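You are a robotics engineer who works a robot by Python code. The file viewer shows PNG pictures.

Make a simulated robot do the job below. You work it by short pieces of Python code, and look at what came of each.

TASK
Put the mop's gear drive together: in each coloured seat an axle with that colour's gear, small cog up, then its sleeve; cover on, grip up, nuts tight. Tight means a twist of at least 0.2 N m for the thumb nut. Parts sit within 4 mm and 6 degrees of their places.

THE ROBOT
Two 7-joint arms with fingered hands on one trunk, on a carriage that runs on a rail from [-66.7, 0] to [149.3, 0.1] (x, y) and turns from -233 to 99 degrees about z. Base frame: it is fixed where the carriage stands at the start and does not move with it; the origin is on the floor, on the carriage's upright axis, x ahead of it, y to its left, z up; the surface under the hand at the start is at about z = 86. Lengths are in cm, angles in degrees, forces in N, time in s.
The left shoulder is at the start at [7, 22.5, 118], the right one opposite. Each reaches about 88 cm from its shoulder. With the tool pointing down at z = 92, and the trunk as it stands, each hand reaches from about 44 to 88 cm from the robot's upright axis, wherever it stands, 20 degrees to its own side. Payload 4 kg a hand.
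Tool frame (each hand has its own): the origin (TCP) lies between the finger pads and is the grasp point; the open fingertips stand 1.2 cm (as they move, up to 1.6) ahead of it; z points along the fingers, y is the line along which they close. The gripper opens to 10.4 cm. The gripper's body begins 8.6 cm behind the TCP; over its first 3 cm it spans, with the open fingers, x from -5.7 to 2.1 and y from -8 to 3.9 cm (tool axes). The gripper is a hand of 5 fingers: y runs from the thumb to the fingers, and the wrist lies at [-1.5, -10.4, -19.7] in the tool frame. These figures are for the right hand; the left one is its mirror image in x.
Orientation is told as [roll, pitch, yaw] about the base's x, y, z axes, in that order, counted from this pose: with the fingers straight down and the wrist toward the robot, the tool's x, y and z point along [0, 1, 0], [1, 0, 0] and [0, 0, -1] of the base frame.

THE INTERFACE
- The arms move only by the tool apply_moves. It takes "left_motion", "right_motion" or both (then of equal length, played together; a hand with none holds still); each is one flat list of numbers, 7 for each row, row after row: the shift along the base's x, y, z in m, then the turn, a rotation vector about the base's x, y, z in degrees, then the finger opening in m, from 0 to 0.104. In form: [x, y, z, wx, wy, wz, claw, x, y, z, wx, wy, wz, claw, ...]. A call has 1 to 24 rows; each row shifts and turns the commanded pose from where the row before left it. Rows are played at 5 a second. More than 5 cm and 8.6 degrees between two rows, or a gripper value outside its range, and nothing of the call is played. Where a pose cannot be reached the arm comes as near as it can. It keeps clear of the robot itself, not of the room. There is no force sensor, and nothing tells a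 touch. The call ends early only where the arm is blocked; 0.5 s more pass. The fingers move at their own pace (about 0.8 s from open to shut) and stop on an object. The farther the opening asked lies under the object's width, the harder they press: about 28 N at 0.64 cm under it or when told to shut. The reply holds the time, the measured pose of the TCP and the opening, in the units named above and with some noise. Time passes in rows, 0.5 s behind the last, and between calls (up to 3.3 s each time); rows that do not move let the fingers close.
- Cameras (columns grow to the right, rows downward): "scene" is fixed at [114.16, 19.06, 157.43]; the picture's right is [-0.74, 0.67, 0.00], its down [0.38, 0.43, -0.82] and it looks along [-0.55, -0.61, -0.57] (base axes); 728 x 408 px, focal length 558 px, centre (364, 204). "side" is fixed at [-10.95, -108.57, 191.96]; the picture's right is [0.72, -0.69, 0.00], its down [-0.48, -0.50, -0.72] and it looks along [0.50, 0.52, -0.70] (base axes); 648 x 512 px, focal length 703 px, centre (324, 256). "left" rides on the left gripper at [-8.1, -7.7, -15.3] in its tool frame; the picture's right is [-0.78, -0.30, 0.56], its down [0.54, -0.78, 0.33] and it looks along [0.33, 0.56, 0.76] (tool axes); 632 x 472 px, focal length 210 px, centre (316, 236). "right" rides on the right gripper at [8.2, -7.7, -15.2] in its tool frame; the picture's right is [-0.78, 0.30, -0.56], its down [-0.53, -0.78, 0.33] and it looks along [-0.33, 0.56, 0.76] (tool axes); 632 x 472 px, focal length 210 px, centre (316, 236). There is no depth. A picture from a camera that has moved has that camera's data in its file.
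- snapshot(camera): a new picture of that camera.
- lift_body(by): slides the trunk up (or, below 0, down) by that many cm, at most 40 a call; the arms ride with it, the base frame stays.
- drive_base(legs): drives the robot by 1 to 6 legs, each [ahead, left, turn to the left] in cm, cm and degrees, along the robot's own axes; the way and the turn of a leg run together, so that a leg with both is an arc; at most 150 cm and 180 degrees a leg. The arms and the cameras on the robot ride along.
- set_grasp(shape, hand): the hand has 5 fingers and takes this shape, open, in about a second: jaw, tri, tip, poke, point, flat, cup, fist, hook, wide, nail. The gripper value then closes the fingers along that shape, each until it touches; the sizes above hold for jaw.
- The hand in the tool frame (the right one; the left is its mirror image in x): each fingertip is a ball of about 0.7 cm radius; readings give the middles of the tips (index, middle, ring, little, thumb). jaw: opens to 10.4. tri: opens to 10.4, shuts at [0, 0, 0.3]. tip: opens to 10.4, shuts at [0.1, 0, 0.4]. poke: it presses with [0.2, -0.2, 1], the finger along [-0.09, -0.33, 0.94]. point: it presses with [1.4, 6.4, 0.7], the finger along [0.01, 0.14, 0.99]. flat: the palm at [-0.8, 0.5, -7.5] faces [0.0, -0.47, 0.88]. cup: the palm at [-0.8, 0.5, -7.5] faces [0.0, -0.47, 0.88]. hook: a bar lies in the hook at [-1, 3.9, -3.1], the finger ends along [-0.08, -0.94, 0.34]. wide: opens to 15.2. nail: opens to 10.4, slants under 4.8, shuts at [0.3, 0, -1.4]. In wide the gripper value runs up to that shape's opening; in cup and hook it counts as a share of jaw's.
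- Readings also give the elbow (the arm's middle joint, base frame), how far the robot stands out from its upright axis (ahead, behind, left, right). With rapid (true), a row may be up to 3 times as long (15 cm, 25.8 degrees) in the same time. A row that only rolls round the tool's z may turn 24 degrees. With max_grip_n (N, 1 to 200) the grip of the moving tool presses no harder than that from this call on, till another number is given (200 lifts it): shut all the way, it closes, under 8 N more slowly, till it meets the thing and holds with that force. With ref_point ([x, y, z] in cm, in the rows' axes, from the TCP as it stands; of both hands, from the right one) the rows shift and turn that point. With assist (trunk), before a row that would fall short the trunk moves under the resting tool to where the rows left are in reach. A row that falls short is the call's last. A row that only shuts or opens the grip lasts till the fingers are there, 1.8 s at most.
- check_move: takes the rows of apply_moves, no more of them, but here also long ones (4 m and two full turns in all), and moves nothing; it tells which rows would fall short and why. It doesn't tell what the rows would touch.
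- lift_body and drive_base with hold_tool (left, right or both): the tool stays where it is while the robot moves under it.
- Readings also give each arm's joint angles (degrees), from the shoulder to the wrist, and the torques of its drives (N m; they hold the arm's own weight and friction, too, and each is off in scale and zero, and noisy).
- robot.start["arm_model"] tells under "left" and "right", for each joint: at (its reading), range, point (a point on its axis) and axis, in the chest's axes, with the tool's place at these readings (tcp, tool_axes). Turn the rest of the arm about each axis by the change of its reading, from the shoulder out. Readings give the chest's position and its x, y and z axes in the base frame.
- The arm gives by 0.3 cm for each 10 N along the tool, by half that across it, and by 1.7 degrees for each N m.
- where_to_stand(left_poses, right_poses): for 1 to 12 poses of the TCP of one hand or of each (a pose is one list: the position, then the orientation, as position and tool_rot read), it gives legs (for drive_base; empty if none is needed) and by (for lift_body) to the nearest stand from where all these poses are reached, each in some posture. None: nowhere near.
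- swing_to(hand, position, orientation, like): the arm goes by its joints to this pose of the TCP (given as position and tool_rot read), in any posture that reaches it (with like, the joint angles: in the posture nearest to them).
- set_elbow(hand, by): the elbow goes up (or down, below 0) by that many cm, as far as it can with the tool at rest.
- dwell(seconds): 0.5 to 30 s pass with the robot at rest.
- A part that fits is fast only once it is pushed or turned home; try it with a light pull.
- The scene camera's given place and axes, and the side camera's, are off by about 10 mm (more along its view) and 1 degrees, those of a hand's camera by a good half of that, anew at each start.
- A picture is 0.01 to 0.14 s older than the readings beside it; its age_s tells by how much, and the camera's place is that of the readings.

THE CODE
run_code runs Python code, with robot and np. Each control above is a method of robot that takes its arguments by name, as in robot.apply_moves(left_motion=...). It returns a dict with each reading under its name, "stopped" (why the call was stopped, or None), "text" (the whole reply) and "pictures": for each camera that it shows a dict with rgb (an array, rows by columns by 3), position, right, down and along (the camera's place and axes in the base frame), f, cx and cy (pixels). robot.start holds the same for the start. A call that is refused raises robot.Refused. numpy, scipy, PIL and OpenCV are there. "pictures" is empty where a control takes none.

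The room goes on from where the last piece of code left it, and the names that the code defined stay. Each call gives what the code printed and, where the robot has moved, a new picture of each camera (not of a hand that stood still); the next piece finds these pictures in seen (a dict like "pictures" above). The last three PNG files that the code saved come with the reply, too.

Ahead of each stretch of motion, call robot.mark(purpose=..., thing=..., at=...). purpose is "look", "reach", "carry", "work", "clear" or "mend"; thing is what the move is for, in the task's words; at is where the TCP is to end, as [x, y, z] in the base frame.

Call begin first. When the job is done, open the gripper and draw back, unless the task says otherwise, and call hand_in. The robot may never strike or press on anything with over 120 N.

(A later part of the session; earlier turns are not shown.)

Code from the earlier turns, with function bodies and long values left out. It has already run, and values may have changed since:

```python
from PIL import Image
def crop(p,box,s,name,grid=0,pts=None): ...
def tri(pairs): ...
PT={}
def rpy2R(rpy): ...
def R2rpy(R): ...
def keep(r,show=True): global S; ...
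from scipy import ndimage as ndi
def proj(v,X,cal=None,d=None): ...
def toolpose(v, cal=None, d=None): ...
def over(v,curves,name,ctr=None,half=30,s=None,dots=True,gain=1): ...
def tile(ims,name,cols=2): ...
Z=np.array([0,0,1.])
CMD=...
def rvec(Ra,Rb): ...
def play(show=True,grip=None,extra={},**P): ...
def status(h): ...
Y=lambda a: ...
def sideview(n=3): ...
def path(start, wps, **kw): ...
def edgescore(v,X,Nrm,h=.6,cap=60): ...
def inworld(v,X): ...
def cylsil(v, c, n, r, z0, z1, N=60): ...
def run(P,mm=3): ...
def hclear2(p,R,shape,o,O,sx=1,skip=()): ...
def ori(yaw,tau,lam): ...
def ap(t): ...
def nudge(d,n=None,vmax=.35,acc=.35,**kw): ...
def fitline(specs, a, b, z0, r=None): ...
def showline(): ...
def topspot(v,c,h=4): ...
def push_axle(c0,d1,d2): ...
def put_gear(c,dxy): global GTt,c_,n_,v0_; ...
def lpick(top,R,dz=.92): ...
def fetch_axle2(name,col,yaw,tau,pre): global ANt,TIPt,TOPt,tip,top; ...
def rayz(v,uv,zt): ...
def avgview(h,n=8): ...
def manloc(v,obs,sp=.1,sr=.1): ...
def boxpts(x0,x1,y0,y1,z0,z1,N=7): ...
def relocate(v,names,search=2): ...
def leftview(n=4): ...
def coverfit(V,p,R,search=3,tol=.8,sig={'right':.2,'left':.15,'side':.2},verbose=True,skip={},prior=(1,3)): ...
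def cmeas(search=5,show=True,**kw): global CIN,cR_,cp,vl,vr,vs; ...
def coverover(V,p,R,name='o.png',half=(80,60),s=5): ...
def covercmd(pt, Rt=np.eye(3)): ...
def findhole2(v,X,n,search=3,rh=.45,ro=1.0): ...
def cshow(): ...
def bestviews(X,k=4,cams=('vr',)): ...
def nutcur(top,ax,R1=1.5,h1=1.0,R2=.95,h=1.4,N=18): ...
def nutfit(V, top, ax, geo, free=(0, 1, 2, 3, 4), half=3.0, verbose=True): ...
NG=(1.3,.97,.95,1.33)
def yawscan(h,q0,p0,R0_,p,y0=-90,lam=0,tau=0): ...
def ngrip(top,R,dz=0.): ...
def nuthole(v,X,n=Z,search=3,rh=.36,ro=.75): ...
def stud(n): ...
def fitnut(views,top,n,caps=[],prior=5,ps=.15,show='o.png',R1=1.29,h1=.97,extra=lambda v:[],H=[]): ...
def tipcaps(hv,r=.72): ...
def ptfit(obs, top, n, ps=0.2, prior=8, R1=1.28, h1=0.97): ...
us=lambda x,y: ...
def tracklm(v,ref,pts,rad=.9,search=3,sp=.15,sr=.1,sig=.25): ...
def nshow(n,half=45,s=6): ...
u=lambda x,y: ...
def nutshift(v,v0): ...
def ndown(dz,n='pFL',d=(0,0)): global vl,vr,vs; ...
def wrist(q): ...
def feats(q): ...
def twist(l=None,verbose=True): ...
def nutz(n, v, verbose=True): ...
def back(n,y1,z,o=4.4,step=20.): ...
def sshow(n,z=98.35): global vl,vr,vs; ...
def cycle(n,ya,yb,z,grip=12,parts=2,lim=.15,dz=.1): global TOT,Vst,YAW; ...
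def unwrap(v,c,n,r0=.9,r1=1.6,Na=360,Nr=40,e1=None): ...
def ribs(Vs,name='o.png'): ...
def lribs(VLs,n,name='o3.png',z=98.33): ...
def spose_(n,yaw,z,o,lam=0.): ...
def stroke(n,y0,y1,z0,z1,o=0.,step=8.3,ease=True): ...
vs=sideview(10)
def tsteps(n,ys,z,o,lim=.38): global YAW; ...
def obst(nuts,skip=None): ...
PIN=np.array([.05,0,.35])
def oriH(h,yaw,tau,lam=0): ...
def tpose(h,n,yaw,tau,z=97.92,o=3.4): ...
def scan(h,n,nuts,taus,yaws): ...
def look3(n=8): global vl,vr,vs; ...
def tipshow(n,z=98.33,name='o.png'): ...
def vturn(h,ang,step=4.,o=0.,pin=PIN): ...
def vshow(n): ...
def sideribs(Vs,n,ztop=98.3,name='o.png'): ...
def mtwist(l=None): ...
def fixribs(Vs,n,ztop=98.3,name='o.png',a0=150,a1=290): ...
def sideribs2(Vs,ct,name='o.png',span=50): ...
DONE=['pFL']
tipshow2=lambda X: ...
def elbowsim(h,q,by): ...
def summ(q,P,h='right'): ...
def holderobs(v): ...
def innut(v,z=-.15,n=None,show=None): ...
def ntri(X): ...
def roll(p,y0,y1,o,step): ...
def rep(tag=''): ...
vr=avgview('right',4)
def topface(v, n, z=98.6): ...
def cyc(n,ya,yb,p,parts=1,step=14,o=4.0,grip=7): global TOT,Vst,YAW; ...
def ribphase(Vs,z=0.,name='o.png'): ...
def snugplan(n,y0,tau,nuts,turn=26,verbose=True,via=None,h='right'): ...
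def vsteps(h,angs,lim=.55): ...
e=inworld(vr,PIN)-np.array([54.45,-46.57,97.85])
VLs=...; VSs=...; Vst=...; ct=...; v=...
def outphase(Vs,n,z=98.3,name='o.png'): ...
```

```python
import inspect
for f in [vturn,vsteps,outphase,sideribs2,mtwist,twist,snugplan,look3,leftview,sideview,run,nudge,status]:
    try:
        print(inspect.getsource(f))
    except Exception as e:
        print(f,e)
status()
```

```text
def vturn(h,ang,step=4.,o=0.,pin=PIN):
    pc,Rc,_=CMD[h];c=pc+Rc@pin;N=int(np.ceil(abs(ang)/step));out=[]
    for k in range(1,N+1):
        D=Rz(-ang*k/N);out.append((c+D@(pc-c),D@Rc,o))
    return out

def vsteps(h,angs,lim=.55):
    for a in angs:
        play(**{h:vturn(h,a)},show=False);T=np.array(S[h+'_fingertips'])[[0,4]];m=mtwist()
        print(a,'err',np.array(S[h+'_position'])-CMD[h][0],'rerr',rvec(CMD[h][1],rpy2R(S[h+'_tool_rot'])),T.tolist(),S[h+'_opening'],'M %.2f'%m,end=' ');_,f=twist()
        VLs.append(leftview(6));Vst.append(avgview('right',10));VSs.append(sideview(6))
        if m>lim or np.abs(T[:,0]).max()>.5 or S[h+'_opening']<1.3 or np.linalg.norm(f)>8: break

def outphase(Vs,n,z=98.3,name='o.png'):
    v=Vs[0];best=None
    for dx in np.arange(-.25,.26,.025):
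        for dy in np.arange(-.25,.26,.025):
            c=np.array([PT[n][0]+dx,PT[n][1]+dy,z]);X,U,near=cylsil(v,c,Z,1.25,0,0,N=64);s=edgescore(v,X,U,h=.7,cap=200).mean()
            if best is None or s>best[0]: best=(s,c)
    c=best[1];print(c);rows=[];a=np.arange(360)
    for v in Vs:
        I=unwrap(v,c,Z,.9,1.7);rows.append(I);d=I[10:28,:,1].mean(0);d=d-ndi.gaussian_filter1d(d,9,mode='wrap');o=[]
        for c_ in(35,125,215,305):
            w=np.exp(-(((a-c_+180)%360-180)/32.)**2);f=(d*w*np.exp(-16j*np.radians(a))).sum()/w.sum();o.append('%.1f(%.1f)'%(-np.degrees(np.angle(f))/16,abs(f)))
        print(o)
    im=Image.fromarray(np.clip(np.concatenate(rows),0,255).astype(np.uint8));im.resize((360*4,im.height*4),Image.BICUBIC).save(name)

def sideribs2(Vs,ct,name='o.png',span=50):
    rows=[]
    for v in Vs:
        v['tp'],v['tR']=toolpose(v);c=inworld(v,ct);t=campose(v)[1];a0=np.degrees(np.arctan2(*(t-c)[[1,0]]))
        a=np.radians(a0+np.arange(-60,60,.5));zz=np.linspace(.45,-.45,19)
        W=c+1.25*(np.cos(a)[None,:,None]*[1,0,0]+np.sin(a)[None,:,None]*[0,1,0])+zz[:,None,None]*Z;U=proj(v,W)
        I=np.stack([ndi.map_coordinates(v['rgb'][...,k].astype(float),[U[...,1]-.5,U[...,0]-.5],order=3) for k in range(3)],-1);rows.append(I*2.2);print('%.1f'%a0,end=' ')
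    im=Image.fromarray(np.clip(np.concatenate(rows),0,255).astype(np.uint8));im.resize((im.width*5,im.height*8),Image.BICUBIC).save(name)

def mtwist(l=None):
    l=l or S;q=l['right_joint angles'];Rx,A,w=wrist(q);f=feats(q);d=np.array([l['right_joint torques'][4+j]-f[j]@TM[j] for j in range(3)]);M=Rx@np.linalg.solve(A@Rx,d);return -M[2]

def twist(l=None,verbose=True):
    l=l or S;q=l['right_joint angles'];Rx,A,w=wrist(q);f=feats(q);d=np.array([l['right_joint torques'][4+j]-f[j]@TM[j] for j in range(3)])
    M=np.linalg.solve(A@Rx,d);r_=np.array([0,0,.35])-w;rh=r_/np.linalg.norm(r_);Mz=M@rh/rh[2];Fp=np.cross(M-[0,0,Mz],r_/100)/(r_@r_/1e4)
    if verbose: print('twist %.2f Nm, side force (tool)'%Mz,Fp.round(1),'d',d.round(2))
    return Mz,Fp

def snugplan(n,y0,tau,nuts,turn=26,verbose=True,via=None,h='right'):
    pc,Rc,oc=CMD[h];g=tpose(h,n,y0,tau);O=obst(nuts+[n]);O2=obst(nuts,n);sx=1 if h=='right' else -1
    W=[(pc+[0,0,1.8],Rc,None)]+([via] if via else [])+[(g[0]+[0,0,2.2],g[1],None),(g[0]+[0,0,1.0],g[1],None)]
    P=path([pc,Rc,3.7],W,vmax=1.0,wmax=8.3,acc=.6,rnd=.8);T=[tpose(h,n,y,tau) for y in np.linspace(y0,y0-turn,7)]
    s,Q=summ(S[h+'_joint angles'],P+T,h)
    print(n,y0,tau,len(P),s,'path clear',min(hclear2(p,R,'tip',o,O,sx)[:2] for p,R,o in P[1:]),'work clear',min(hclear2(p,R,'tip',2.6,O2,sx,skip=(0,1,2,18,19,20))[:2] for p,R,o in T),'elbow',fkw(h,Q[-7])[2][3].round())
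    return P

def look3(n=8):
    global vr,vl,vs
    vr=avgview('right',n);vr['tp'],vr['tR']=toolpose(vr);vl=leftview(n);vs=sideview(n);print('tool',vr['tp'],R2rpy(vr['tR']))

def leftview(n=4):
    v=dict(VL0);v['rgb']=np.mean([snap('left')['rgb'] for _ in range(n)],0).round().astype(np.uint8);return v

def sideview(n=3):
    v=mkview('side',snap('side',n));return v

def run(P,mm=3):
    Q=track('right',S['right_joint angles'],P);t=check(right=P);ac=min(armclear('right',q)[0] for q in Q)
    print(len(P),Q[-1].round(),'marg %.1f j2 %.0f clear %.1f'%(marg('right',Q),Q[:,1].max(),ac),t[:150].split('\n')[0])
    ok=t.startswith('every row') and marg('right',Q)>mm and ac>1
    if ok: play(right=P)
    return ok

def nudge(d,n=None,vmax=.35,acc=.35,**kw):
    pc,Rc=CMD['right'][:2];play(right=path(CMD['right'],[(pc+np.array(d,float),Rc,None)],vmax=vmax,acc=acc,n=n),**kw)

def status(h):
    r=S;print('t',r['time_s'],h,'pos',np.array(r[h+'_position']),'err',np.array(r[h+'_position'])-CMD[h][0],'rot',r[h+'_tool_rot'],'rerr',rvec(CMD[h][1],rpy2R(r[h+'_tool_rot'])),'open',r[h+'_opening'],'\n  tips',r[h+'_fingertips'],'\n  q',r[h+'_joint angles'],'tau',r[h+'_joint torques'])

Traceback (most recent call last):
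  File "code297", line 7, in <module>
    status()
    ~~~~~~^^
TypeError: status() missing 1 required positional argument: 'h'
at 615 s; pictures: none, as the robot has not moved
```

```python
status('right')
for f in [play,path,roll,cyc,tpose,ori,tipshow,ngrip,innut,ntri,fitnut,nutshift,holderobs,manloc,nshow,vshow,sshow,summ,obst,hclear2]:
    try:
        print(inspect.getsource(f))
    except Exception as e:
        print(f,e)
print(CMD['right'],PIN,len(VSs),len(VLs),len(Vst))
Image.fromarray(Vst[-1]['rgb']).resize((1264,944),Image.BICUBIC).save('a.png')
Image.fromarray(VLs[-1]['rgb']).resize((1264,944),Image.BICUBIC).save('b.png')
Image.fromarray(VSs[-1]['rgb']).resize((1296,1024),Image.BICUBIC).save('c.png')
```

```text
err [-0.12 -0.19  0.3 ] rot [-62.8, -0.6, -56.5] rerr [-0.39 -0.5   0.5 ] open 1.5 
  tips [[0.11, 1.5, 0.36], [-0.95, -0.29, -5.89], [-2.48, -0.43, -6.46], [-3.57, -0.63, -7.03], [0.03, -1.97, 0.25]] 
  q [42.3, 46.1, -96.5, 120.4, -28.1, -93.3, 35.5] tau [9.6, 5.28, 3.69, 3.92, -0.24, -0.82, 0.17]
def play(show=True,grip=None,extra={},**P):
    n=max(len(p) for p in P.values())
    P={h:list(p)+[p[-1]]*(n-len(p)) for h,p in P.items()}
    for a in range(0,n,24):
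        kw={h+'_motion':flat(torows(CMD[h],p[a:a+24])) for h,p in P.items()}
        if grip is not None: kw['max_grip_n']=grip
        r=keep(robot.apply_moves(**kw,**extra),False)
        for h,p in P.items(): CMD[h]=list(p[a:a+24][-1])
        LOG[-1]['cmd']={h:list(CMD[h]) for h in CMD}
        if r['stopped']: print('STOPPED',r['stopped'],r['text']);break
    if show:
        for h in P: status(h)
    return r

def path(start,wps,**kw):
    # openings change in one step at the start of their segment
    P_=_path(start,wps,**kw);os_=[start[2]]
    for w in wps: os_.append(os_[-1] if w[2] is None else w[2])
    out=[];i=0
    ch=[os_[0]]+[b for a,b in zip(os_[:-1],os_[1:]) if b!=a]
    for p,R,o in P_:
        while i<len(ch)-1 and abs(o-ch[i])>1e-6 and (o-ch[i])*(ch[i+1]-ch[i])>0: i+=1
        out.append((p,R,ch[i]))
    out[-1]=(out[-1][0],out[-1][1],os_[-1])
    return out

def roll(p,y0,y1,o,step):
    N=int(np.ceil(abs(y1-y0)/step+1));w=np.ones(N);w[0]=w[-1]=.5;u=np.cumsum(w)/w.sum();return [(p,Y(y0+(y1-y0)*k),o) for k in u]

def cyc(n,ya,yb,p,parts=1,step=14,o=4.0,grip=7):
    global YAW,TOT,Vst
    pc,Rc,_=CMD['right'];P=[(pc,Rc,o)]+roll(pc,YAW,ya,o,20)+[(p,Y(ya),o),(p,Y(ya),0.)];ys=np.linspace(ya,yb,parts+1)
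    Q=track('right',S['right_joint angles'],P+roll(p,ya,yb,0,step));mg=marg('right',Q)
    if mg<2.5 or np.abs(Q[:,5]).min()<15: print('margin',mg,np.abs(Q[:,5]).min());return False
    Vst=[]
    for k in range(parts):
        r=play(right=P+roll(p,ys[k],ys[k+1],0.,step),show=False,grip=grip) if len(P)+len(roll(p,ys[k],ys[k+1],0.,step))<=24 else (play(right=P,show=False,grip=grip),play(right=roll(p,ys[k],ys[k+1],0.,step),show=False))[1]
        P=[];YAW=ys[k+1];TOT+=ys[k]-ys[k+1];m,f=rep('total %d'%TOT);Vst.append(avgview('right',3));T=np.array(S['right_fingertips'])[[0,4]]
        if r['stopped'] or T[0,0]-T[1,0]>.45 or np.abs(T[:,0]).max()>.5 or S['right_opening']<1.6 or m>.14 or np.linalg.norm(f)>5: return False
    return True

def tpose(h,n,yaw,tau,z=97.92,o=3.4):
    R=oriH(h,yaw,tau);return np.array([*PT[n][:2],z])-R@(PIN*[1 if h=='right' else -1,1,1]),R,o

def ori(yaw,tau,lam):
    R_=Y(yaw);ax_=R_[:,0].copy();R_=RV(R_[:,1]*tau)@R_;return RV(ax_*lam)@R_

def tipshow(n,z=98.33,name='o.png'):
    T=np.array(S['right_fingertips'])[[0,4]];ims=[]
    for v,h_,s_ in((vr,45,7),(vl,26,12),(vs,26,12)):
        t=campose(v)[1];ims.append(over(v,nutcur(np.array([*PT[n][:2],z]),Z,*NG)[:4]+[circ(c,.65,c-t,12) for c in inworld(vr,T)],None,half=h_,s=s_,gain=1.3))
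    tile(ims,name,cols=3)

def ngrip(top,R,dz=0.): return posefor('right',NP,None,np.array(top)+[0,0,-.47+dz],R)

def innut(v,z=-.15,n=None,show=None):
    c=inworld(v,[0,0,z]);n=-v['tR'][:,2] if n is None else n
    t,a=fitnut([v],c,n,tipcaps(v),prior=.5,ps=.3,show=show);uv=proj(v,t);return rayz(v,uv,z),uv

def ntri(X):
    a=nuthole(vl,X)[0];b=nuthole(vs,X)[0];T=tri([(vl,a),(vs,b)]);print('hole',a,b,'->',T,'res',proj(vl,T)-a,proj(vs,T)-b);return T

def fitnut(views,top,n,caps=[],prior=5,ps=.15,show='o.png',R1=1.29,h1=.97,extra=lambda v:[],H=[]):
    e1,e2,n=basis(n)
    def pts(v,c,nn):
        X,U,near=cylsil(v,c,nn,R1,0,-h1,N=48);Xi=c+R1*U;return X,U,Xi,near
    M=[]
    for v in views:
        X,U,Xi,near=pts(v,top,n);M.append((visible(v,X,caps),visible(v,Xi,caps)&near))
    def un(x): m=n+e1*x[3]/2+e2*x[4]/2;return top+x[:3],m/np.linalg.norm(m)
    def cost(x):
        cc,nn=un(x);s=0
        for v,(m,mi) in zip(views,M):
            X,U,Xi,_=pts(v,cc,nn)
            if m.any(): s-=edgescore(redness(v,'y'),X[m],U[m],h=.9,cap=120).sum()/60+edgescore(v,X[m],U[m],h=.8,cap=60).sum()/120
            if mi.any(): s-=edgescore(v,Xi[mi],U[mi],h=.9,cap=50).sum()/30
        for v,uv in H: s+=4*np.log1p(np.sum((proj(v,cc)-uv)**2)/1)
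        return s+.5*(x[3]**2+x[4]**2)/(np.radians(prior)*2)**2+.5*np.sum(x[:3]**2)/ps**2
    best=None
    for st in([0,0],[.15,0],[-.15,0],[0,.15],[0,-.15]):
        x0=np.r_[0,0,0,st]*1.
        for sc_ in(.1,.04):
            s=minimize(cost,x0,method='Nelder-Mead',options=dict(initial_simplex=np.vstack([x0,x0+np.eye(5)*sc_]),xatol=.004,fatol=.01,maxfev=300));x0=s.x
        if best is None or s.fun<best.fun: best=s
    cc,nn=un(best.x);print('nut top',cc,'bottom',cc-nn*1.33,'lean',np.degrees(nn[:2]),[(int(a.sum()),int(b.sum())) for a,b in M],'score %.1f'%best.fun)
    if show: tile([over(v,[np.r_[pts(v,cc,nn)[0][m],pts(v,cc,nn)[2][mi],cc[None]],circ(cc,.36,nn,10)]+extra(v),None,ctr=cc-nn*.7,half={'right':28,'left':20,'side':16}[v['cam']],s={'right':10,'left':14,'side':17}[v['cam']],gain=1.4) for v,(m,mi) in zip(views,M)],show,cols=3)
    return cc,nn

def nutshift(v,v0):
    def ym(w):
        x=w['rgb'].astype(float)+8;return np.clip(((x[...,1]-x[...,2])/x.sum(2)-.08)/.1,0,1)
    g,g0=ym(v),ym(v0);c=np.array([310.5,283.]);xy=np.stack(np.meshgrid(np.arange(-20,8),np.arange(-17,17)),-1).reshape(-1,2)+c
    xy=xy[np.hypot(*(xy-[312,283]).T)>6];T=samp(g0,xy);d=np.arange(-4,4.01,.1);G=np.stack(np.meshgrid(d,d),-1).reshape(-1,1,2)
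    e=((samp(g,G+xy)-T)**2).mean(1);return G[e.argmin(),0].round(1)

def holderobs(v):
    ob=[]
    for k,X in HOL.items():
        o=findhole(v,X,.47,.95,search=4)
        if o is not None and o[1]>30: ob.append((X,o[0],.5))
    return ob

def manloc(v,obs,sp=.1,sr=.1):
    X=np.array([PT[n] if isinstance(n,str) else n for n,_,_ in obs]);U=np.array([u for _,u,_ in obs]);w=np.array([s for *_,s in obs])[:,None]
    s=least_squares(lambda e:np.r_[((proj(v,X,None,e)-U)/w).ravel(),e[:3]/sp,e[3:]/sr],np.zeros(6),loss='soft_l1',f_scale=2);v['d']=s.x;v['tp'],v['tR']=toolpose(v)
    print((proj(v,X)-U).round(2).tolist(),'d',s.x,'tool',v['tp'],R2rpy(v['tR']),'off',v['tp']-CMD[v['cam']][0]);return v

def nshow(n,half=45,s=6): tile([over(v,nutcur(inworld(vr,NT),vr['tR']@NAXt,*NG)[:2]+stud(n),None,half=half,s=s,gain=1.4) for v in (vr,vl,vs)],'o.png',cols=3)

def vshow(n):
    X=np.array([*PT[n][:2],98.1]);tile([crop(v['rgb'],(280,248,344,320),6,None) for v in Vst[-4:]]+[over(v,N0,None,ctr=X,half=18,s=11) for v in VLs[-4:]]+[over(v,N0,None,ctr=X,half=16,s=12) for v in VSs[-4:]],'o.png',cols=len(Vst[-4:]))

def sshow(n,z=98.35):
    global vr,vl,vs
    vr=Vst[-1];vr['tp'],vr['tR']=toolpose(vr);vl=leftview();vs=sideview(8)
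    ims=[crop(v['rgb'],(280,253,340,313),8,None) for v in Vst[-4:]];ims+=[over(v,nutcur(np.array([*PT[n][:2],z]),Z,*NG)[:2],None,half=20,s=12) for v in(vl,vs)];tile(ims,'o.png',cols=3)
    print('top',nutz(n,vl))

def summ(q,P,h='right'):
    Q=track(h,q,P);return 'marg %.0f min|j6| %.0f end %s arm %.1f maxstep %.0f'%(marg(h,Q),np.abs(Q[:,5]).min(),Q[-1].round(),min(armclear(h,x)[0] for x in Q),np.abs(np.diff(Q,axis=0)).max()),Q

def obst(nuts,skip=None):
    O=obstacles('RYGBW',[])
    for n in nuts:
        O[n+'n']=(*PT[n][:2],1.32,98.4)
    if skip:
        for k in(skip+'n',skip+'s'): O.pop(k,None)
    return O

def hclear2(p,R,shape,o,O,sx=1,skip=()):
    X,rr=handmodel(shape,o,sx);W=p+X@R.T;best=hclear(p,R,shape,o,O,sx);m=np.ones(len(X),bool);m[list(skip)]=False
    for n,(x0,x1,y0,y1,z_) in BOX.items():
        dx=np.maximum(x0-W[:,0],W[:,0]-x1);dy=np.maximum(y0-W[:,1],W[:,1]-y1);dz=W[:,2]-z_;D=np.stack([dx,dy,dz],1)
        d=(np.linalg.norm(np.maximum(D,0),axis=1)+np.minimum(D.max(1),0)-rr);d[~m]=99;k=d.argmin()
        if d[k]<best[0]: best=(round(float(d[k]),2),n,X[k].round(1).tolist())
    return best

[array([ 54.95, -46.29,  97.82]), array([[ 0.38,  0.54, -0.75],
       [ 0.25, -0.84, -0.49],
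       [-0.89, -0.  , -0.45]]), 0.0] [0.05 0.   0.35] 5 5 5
at 615 s; pictures: a.png, b.png, c.png
```

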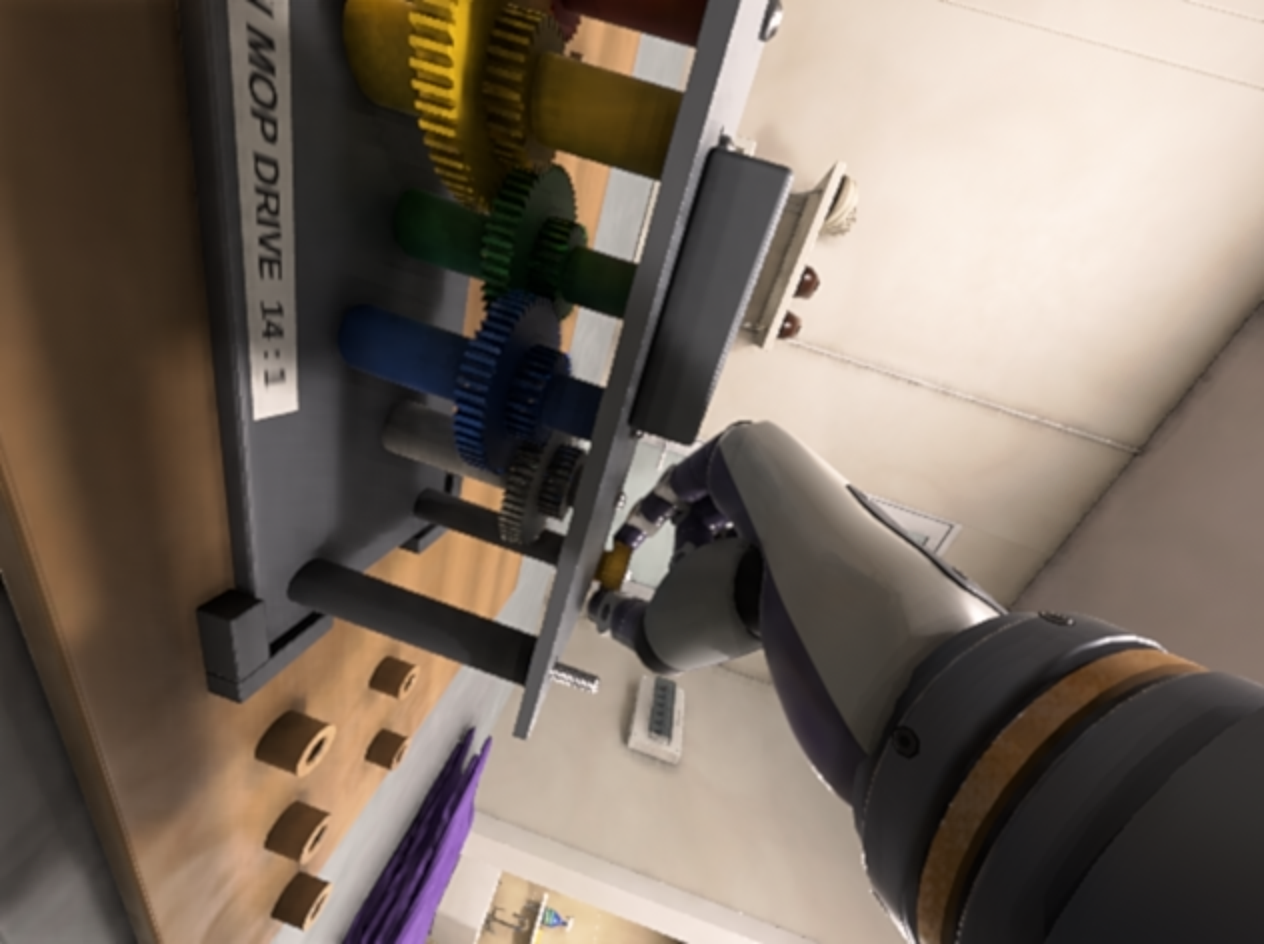

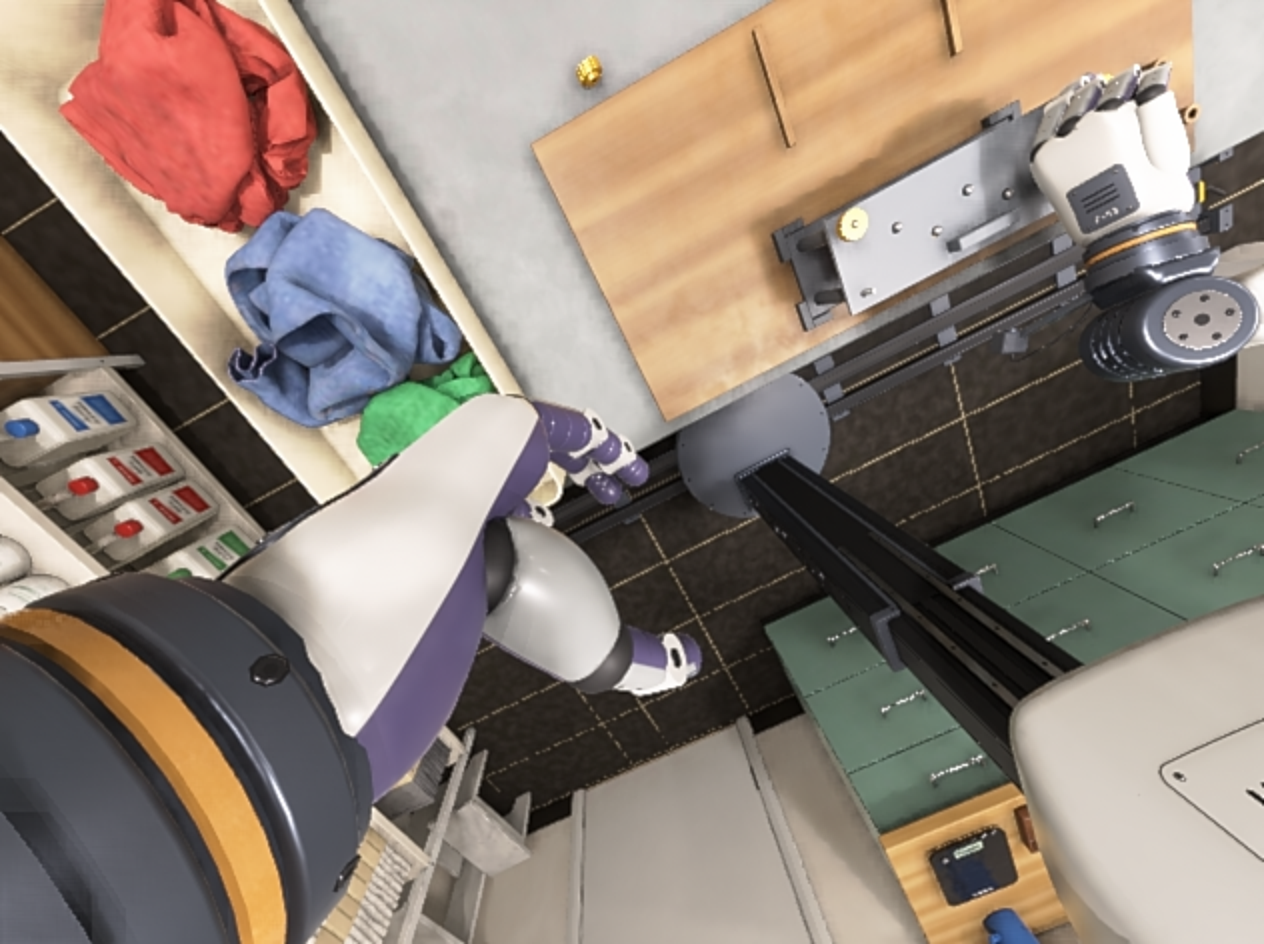

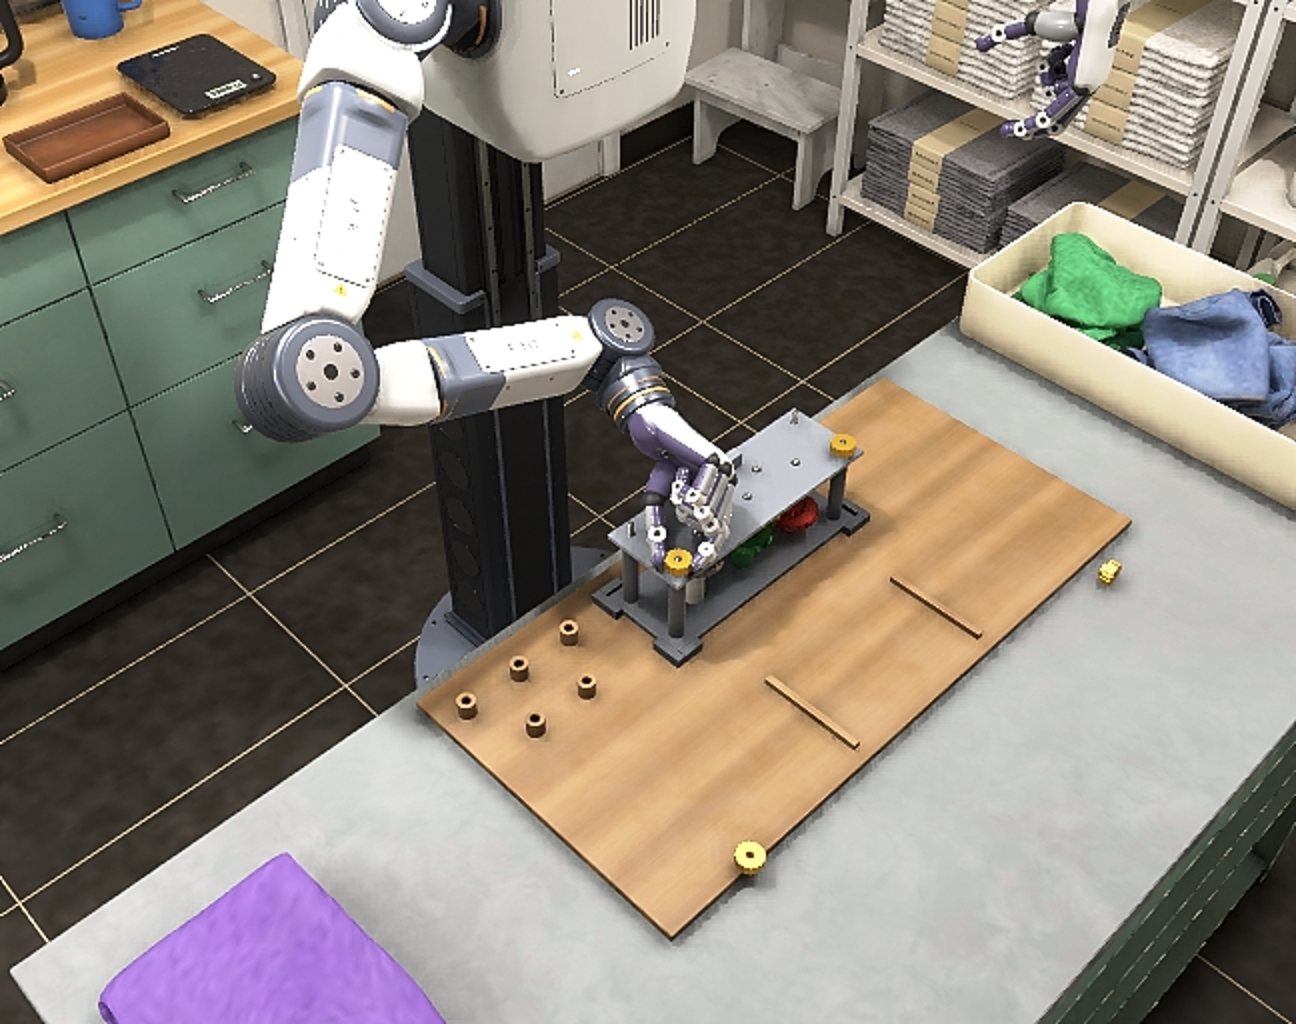

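```python
P=vturn('right',16);print(summ(S['right_joint angles'],P)[0])
O2=obst(DONE,'pFR');print(min(hclear2(p,R,'tip',2.6,O2,1,skip=(0,1,2,18,19,20))[:2] for p,R,o in P))
print('tips world',inworld(dict(tp=np.array(S['right_position']),tR=rpy2R(S['right_tool_rot'])),np.array(S['right_fingertips'])[[0,4]]))
look3();print(inworld(vr,np.array(S['right_fingertips'])[[0,4]]),inworld(vr,PIN),PT['pFR']);tipshow('pFR')
```

```text
marg 7 min|j6| 98 end [  40.   37.  -90.  113.  -22. -108.   36.] arm 7.2 maxstep 4
(0.13, 'cover')
tips world [[ 55.43 -47.88  97.87]
 [ 53.57 -44.95  97.96]]
tool [ 54.76 -46.4   98.15] [-63.03  -0.51 -56.43]
[[ 55.36 -47.8   97.9 ]
 [ 53.5  -44.88  97.99]] [ 54.52 -46.56  97.95] [ 54.49 -46.57  98.5 ]
at 615 s; pictures: o.png
```

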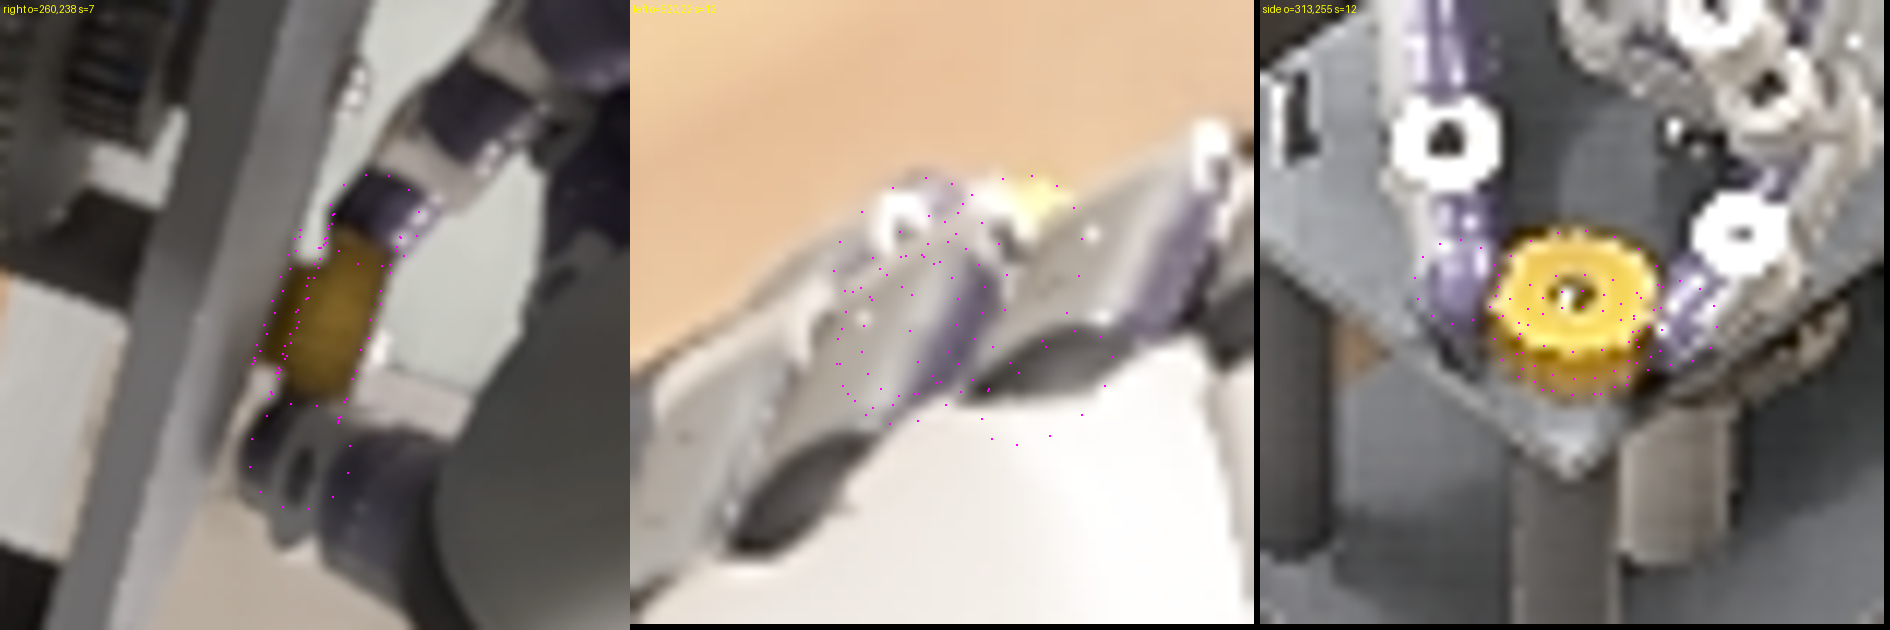

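```python
robot.mark(purpose="work",thing="thumb nut",at=[54.7,-46.3,98.1])
vsteps('right',(8,8),lim=1.0)
outphase(VSs,'pFR')
```

```text
8 err [0.21 0.02 0.27] rerr [-0.06 -0.58  0.4 ] [[0.11, 1.5, 0.36], [0.34, -1.64, 0.27]] 1.51 M 0.92 twist 0.18 Nm, side force (tool) [-2.5 -3.2  1.8] d [-0.03 -1.06 -0.01]
8 err [0.64 0.09 0.37] rerr [-0.08 -0.76  0.3 ] [[0.18, 1.18, 0.29], [0.37, -1.08, 0.05]] 1.35 M 1.54 twist 0.12 Nm, side force (tool) [-6.2 -5.2  3.1] d [-0.27 -1.96 -0.23]
[ 54.44 -46.55  98.3 ]
['-5.2(11.1)', '-9.9(7.8)', '-6.1(10.8)', '-7.5(4.9)']
['-7.0(15.4)', '8.3(2.2)', '-10.5(7.7)', '-11.0(7.1)']
['10.0(9.5)', '0.6(3.7)', '7.3(5.9)', '4.9(3.6)']
['0.1(6.4)', '-5.5(3.1)', '-2.1(8.8)', '1.7(6.1)']
['-4.2(9.8)', '9.4(6.9)', '-6.6(8.9)', '-4.8(7.5)']
['-4.0(11.1)', '-9.9(7.1)', '-6.6(13.0)', '-3.5(2.5)']
['-3.3(11.4)', '8.7(1.9)', '-8.6(12.9)', '10.2(8.7)']
at 616 s; pictures: scene, right, side, o.png
```

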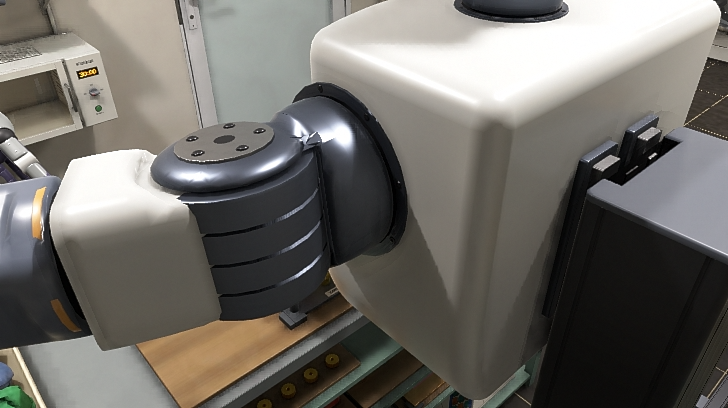

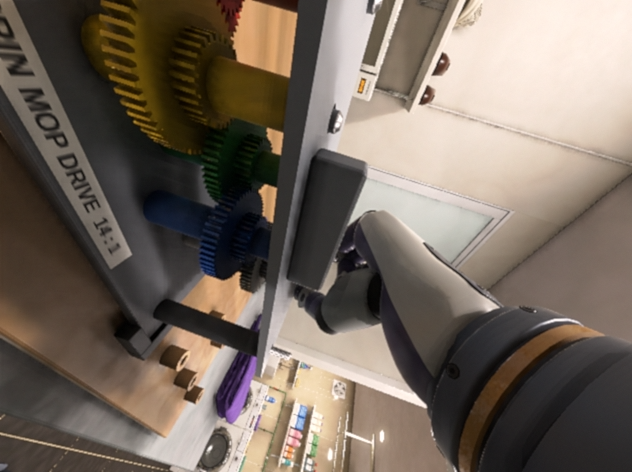

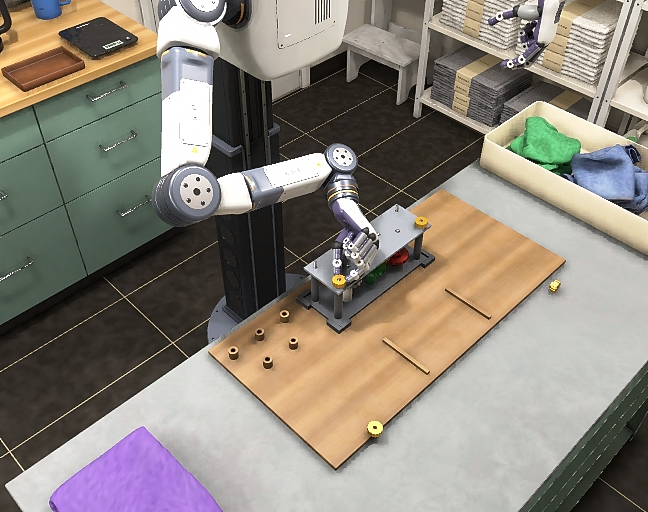

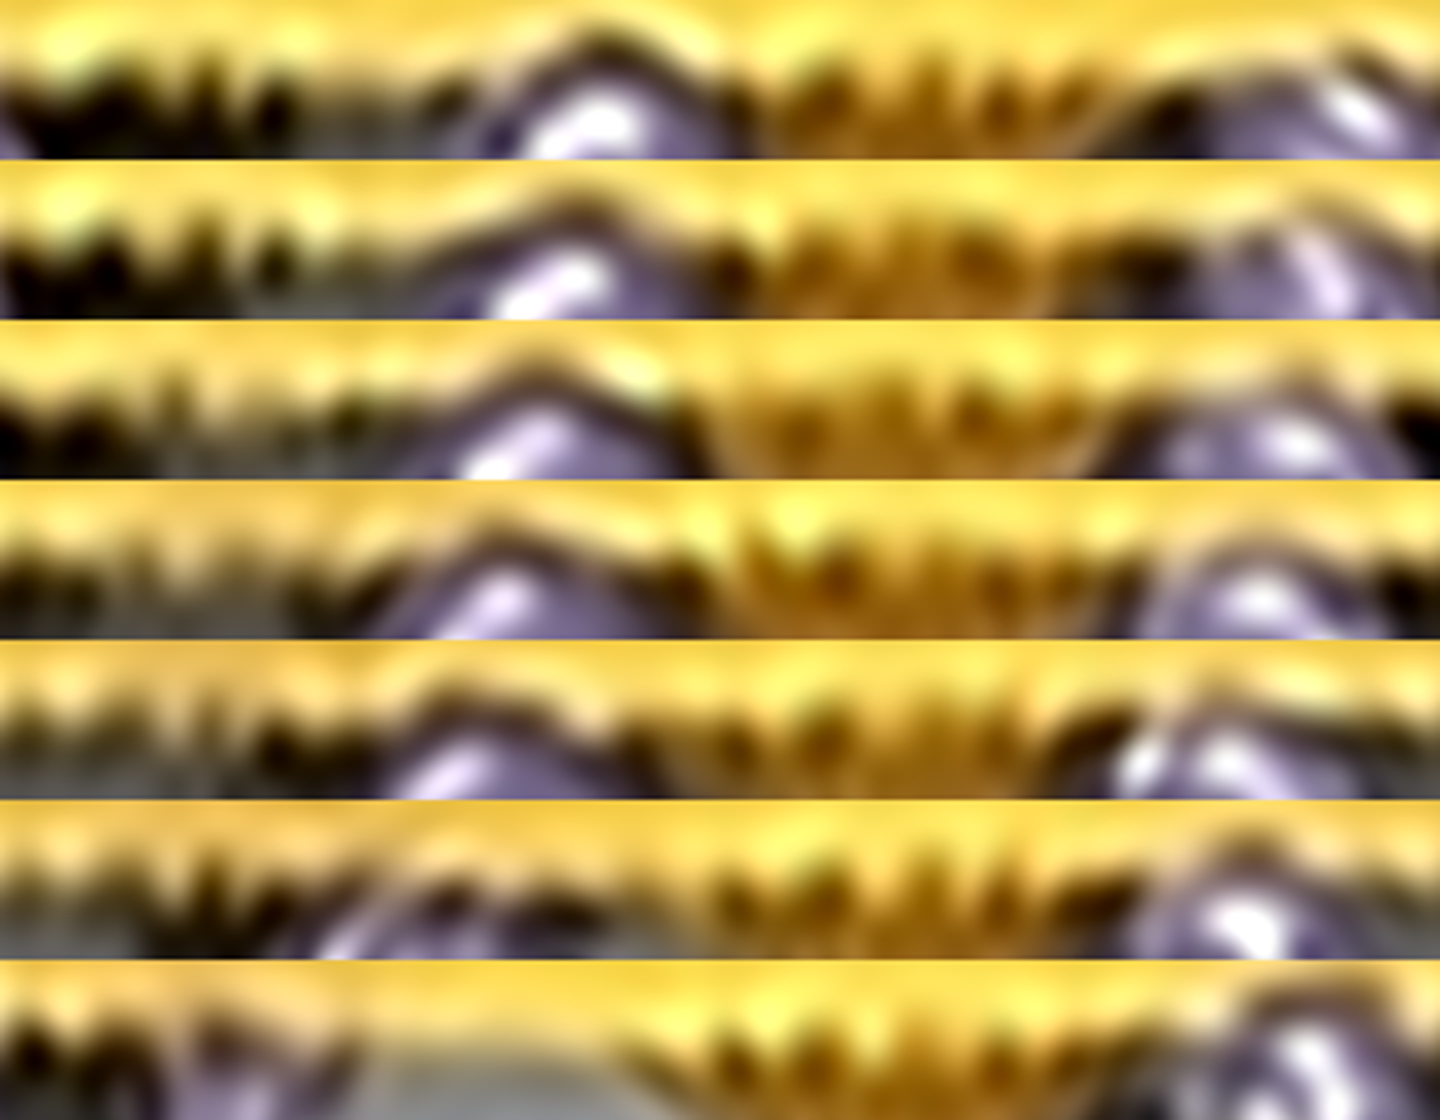

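```python
DONE=['pFL','pFR']
pc,Rc,_=CMD['right'];print(pc,R2rpy(Rc),S['right_joint angles'])
O=obst(DONE)
n3=np.array(PT['n3'])
for yg in(-60,-75,-90):
  for ym in (-45,-60):
    g=ngrip(n3,Y(yg));pg=g[0] if isinstance(g,tuple) else g
    W=[(pc+[0,0,2.5],Rc,None),(np.array([51,-53,104.]),ori(ym,-20,0),3.9),(pg+[0,0,7],Y(yg),None),(pg+[0,0,3.0],Y(yg),None)]
    P=[(pc,Rc,3.7)]+path([pc,Rc,3.7],W,vmax=3,wmax=8.3,acc=1,rnd=1.5)
    s,Q=summ(S['right_joint angles'],P+[(pg,Y(yg),3.9)])
    print(yg,ym,len(P),s,min(hclear2(p,R,'tip',o,O,1)[:2] for p,R,o in P[3:]))
print(g)
```

```text
[ 54.99 -46.37  97.82] [-63.   0. -73.] [41.1, 36.5, -90.5, 114.2, -21.6, -108.5, 36.5]
-60 -45 19 marg 5 min|j6| 36 end [ 55.  34. -67.  33. 105. -39. -54.] arm 8.2 maxstep 15 (1.78, 'pFRn')
-60 -60 19 marg 5 min|j6| 39 end [ 54.  34. -62.  33. 100. -41. -54.] arm 8.2 maxstep 13 (1.76, 'pFRn')
-75 -45 19 marg 5 min|j6| 31 end [ 53.  39. -71.  45.  86. -31. -18.] arm 8.2 maxstep 15 (1.78, 'pFRn')
-75 -60 19 marg 5 min|j6| 32 end [ 51.  38. -66.  45.  82. -32. -19.] arm 8.2 maxstep 11 (1.76, 'pFRn')
-90 -45 19 marg 5 min|j6| 31 end [ 52.  40. -71.  52.  59. -31.  20.] arm 8.2 maxstep 15 (1.78, 'pFRn')
-90 -60 19 marg 5 min|j6| 33 end [ 50.  39. -66.  52.  56. -33.  18.] arm 8.2 maxstep 11 (1.76, 'pFRn')
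(array([ 40.97, -68.65,  88.09]), array([[ 1.,  0., -0.],
       [ 0., -1.,  0.],
       [-0., -0., -1.]]))
at 616 s; pictures: none, as the robot has not moved
```

```python
yg=-75;pg=ngrip(n3,Y(yg))[0]
W=[(pc+[0,0,2.5],Rc,None),(np.array([51,-53,104.]),ori(-60,-20,0),None),(pg+[0,0,7],Y(yg),None),(pg+[0,0,2.6],Y(yg),None)]
P=path([pc,Rc,3.9],W,vmax=3,wmax=8.3,acc=1,rnd=1.5)
robot.mark(purpose="clear",thing="thumb nut",at=(pc+[0,0,2.5]).round(1).tolist())
play(right=[(pc,Rc,3.9)],grip=6)
robot.mark(purpose="reach",thing="thumb nut",at=(pg+[0,0,2.6]).round(1).tolist())
run(P)
look3()
outphase(VSs[-2:]+[vs],'pFR',name='p.png')
tile([over(v,nutcur(n3,Z,*NG),None,half=40,s=7,gain=1.2) for v in (vr,vs)],'o.png',cols=2)
```

```text
t 617.6 right pos [ 54.85 -46.39  98.16] err [-0.14 -0.02  0.34] rot [-62.7, -0.4, -73.1] rerr [-0.3 -0.4 -0.1] open 4.08 
  tips [[0.03, 2.72, 0.46], [-0.88, -0.37, -4.72], [-2.56, -0.69, -5.45], [-3.51, -0.82, -6.19], [0.01, -2.81, 0.32]] 
  q [41.1, 37.1, -90.4, 114.0, -21.8, -108.5, 36.7] tau [13.08, 2.78, 4.33, 3.55, -0.57, -0.31, 0.11]
18 [ 53.  41. -67.  51.  79. -35. -13.] marg 4.8 j2 64 clear 8.5 every row is in reach
t 621.6 right pos [ 40.7  -68.64  90.92] err [-0.28  0.02  0.23] rot [0.1, -0.3, -75.3] rerr [-0.26 -0.17 -0.3 ] open 4.01 
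  tips [[0.03, 2.72, 0.46], [-0.88, -0.37, -4.72], [-2.56, -0.69, -5.45], [-3.51, -0.82, -6.19], [0.01, -2.81, 0.32]] 
  q [52.1, 41.3, -64.0, 50.8, 77.4, -35.6, -13.5] tau [18.63, 7.29, 4.9, 1.89, 0.3, 0.48, 0.11]
tool [ 40.65 -68.73  90.9 ] [  0.11  -0.08 -75.24]
[ 54.41 -46.52  98.3 ]
['-5.5(11.3)', '-10.2(7.1)', '-5.2(12.8)', '-3.0(1.1)']
['-4.7(11.2)', '8.5(1.5)', '-7.2(13.0)', '10.4(9.6)']
['-4.9(2.0)', '-10.7(3.3)', '-5.1(9.4)', '-2.8(0.3)']
at 622 s; pictures: scene, right, side, p.png, o.png
```

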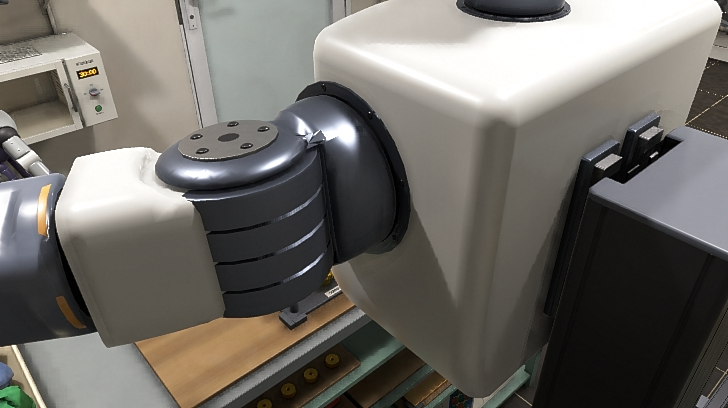

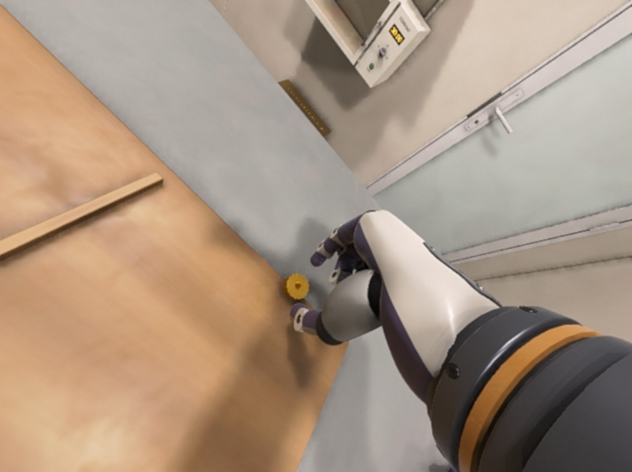

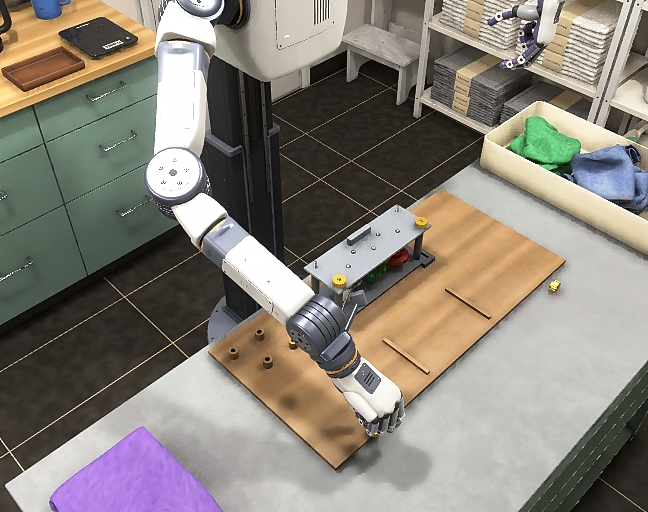

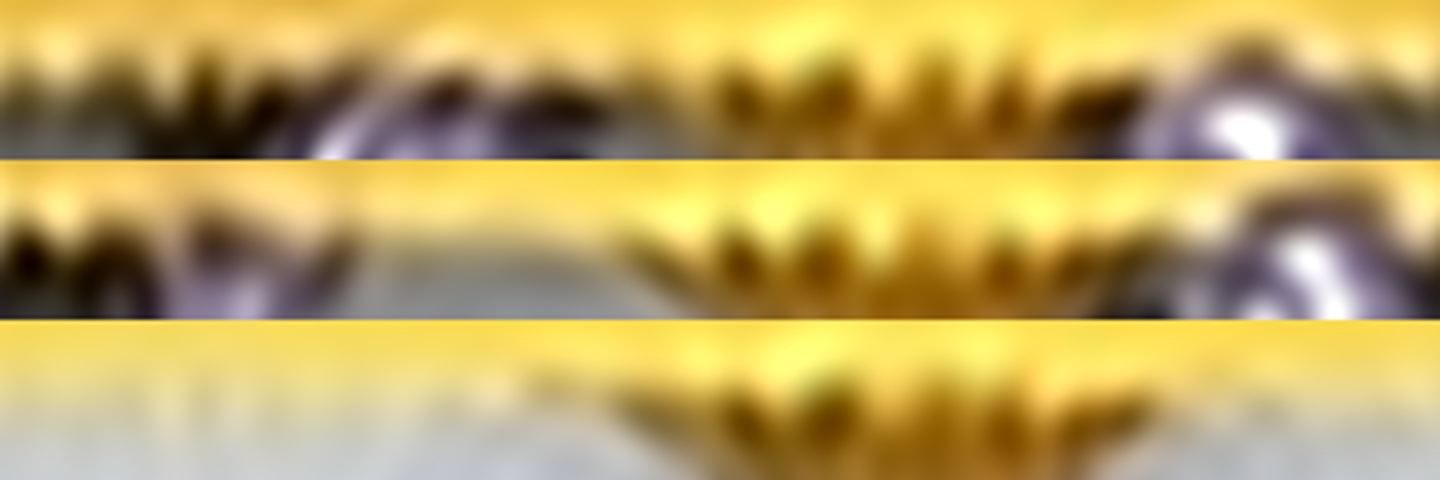

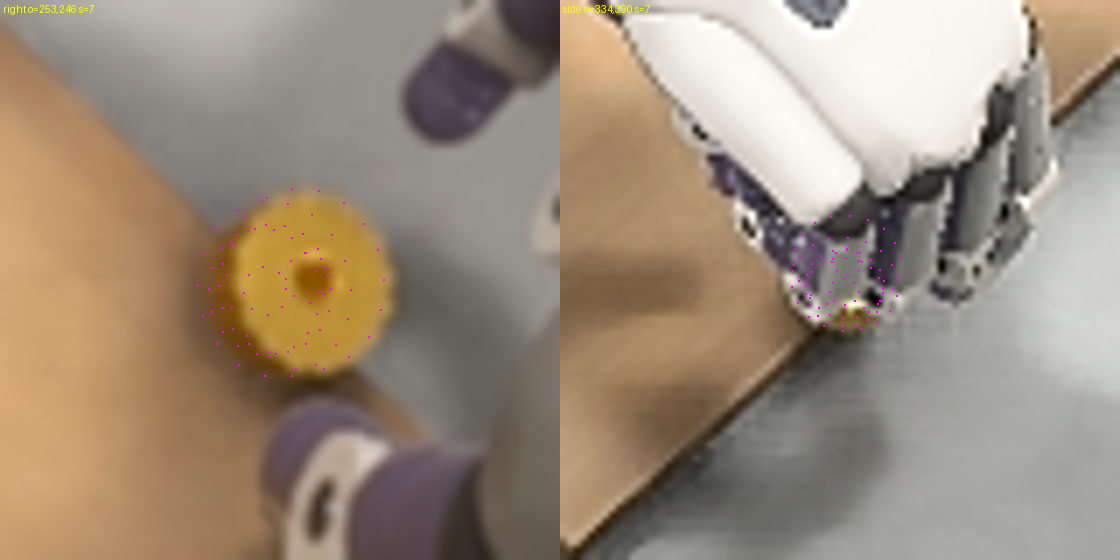

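```python
uv=nuthole(vr,n3)[0];X=rayz(vr,uv,88.48);print(uv,X,X-n3)
t,a=fitnut([vr],X,Z,tipcaps(vr),prior=.5,ps=.3,show='o.png');print(rayz(vr,proj(vr,t),88.48))
# side view from before the hand came
v=VSs[-1];u2=nuthole(v,n3)[0];print(u2,rayz(v,u2,88.48),tri([(vr,uv),(v,u2)]))
print(vr['tp']-CMD['right'][0],np.array(S['right_position'])-CMD['right'][0])
```

```text
[297.73 286.37] [-37.89  33.42  88.48] [-78.78 102.1    0.  ]
nut top [-37.79  33.51  88.45] bottom [-37.79  33.51  87.12] lean [0.   0.01] [(48, 24)] score -8.0
[-317.08 -629.04   88.48]
Traceback (most recent call last):
  File "code304", line 4, in <module>
    v=VSs[-1];u2=nuthole(v,n3)[0];print(u2,rayz(v,u2,88.48),tri([(vr,uv),(v,u2)]))
                                           ~~~~^^^^^^^^^^^^
  File "code204", line 2, in rayz
    t,d=ray(v,uv);a=intool(v,t);dt=d@v['tR'];return a+dt*((zt-a[2])/dt[2])
                    ~~~~~~^^^^^
  File "code29", line 5, in intool
    def intool(v,X): return (np.asarray(X)-v['tp'])@v['tR']
                                           ~^^^^^^
KeyError: 'tp'
at 622 s; pictures: o.png
```

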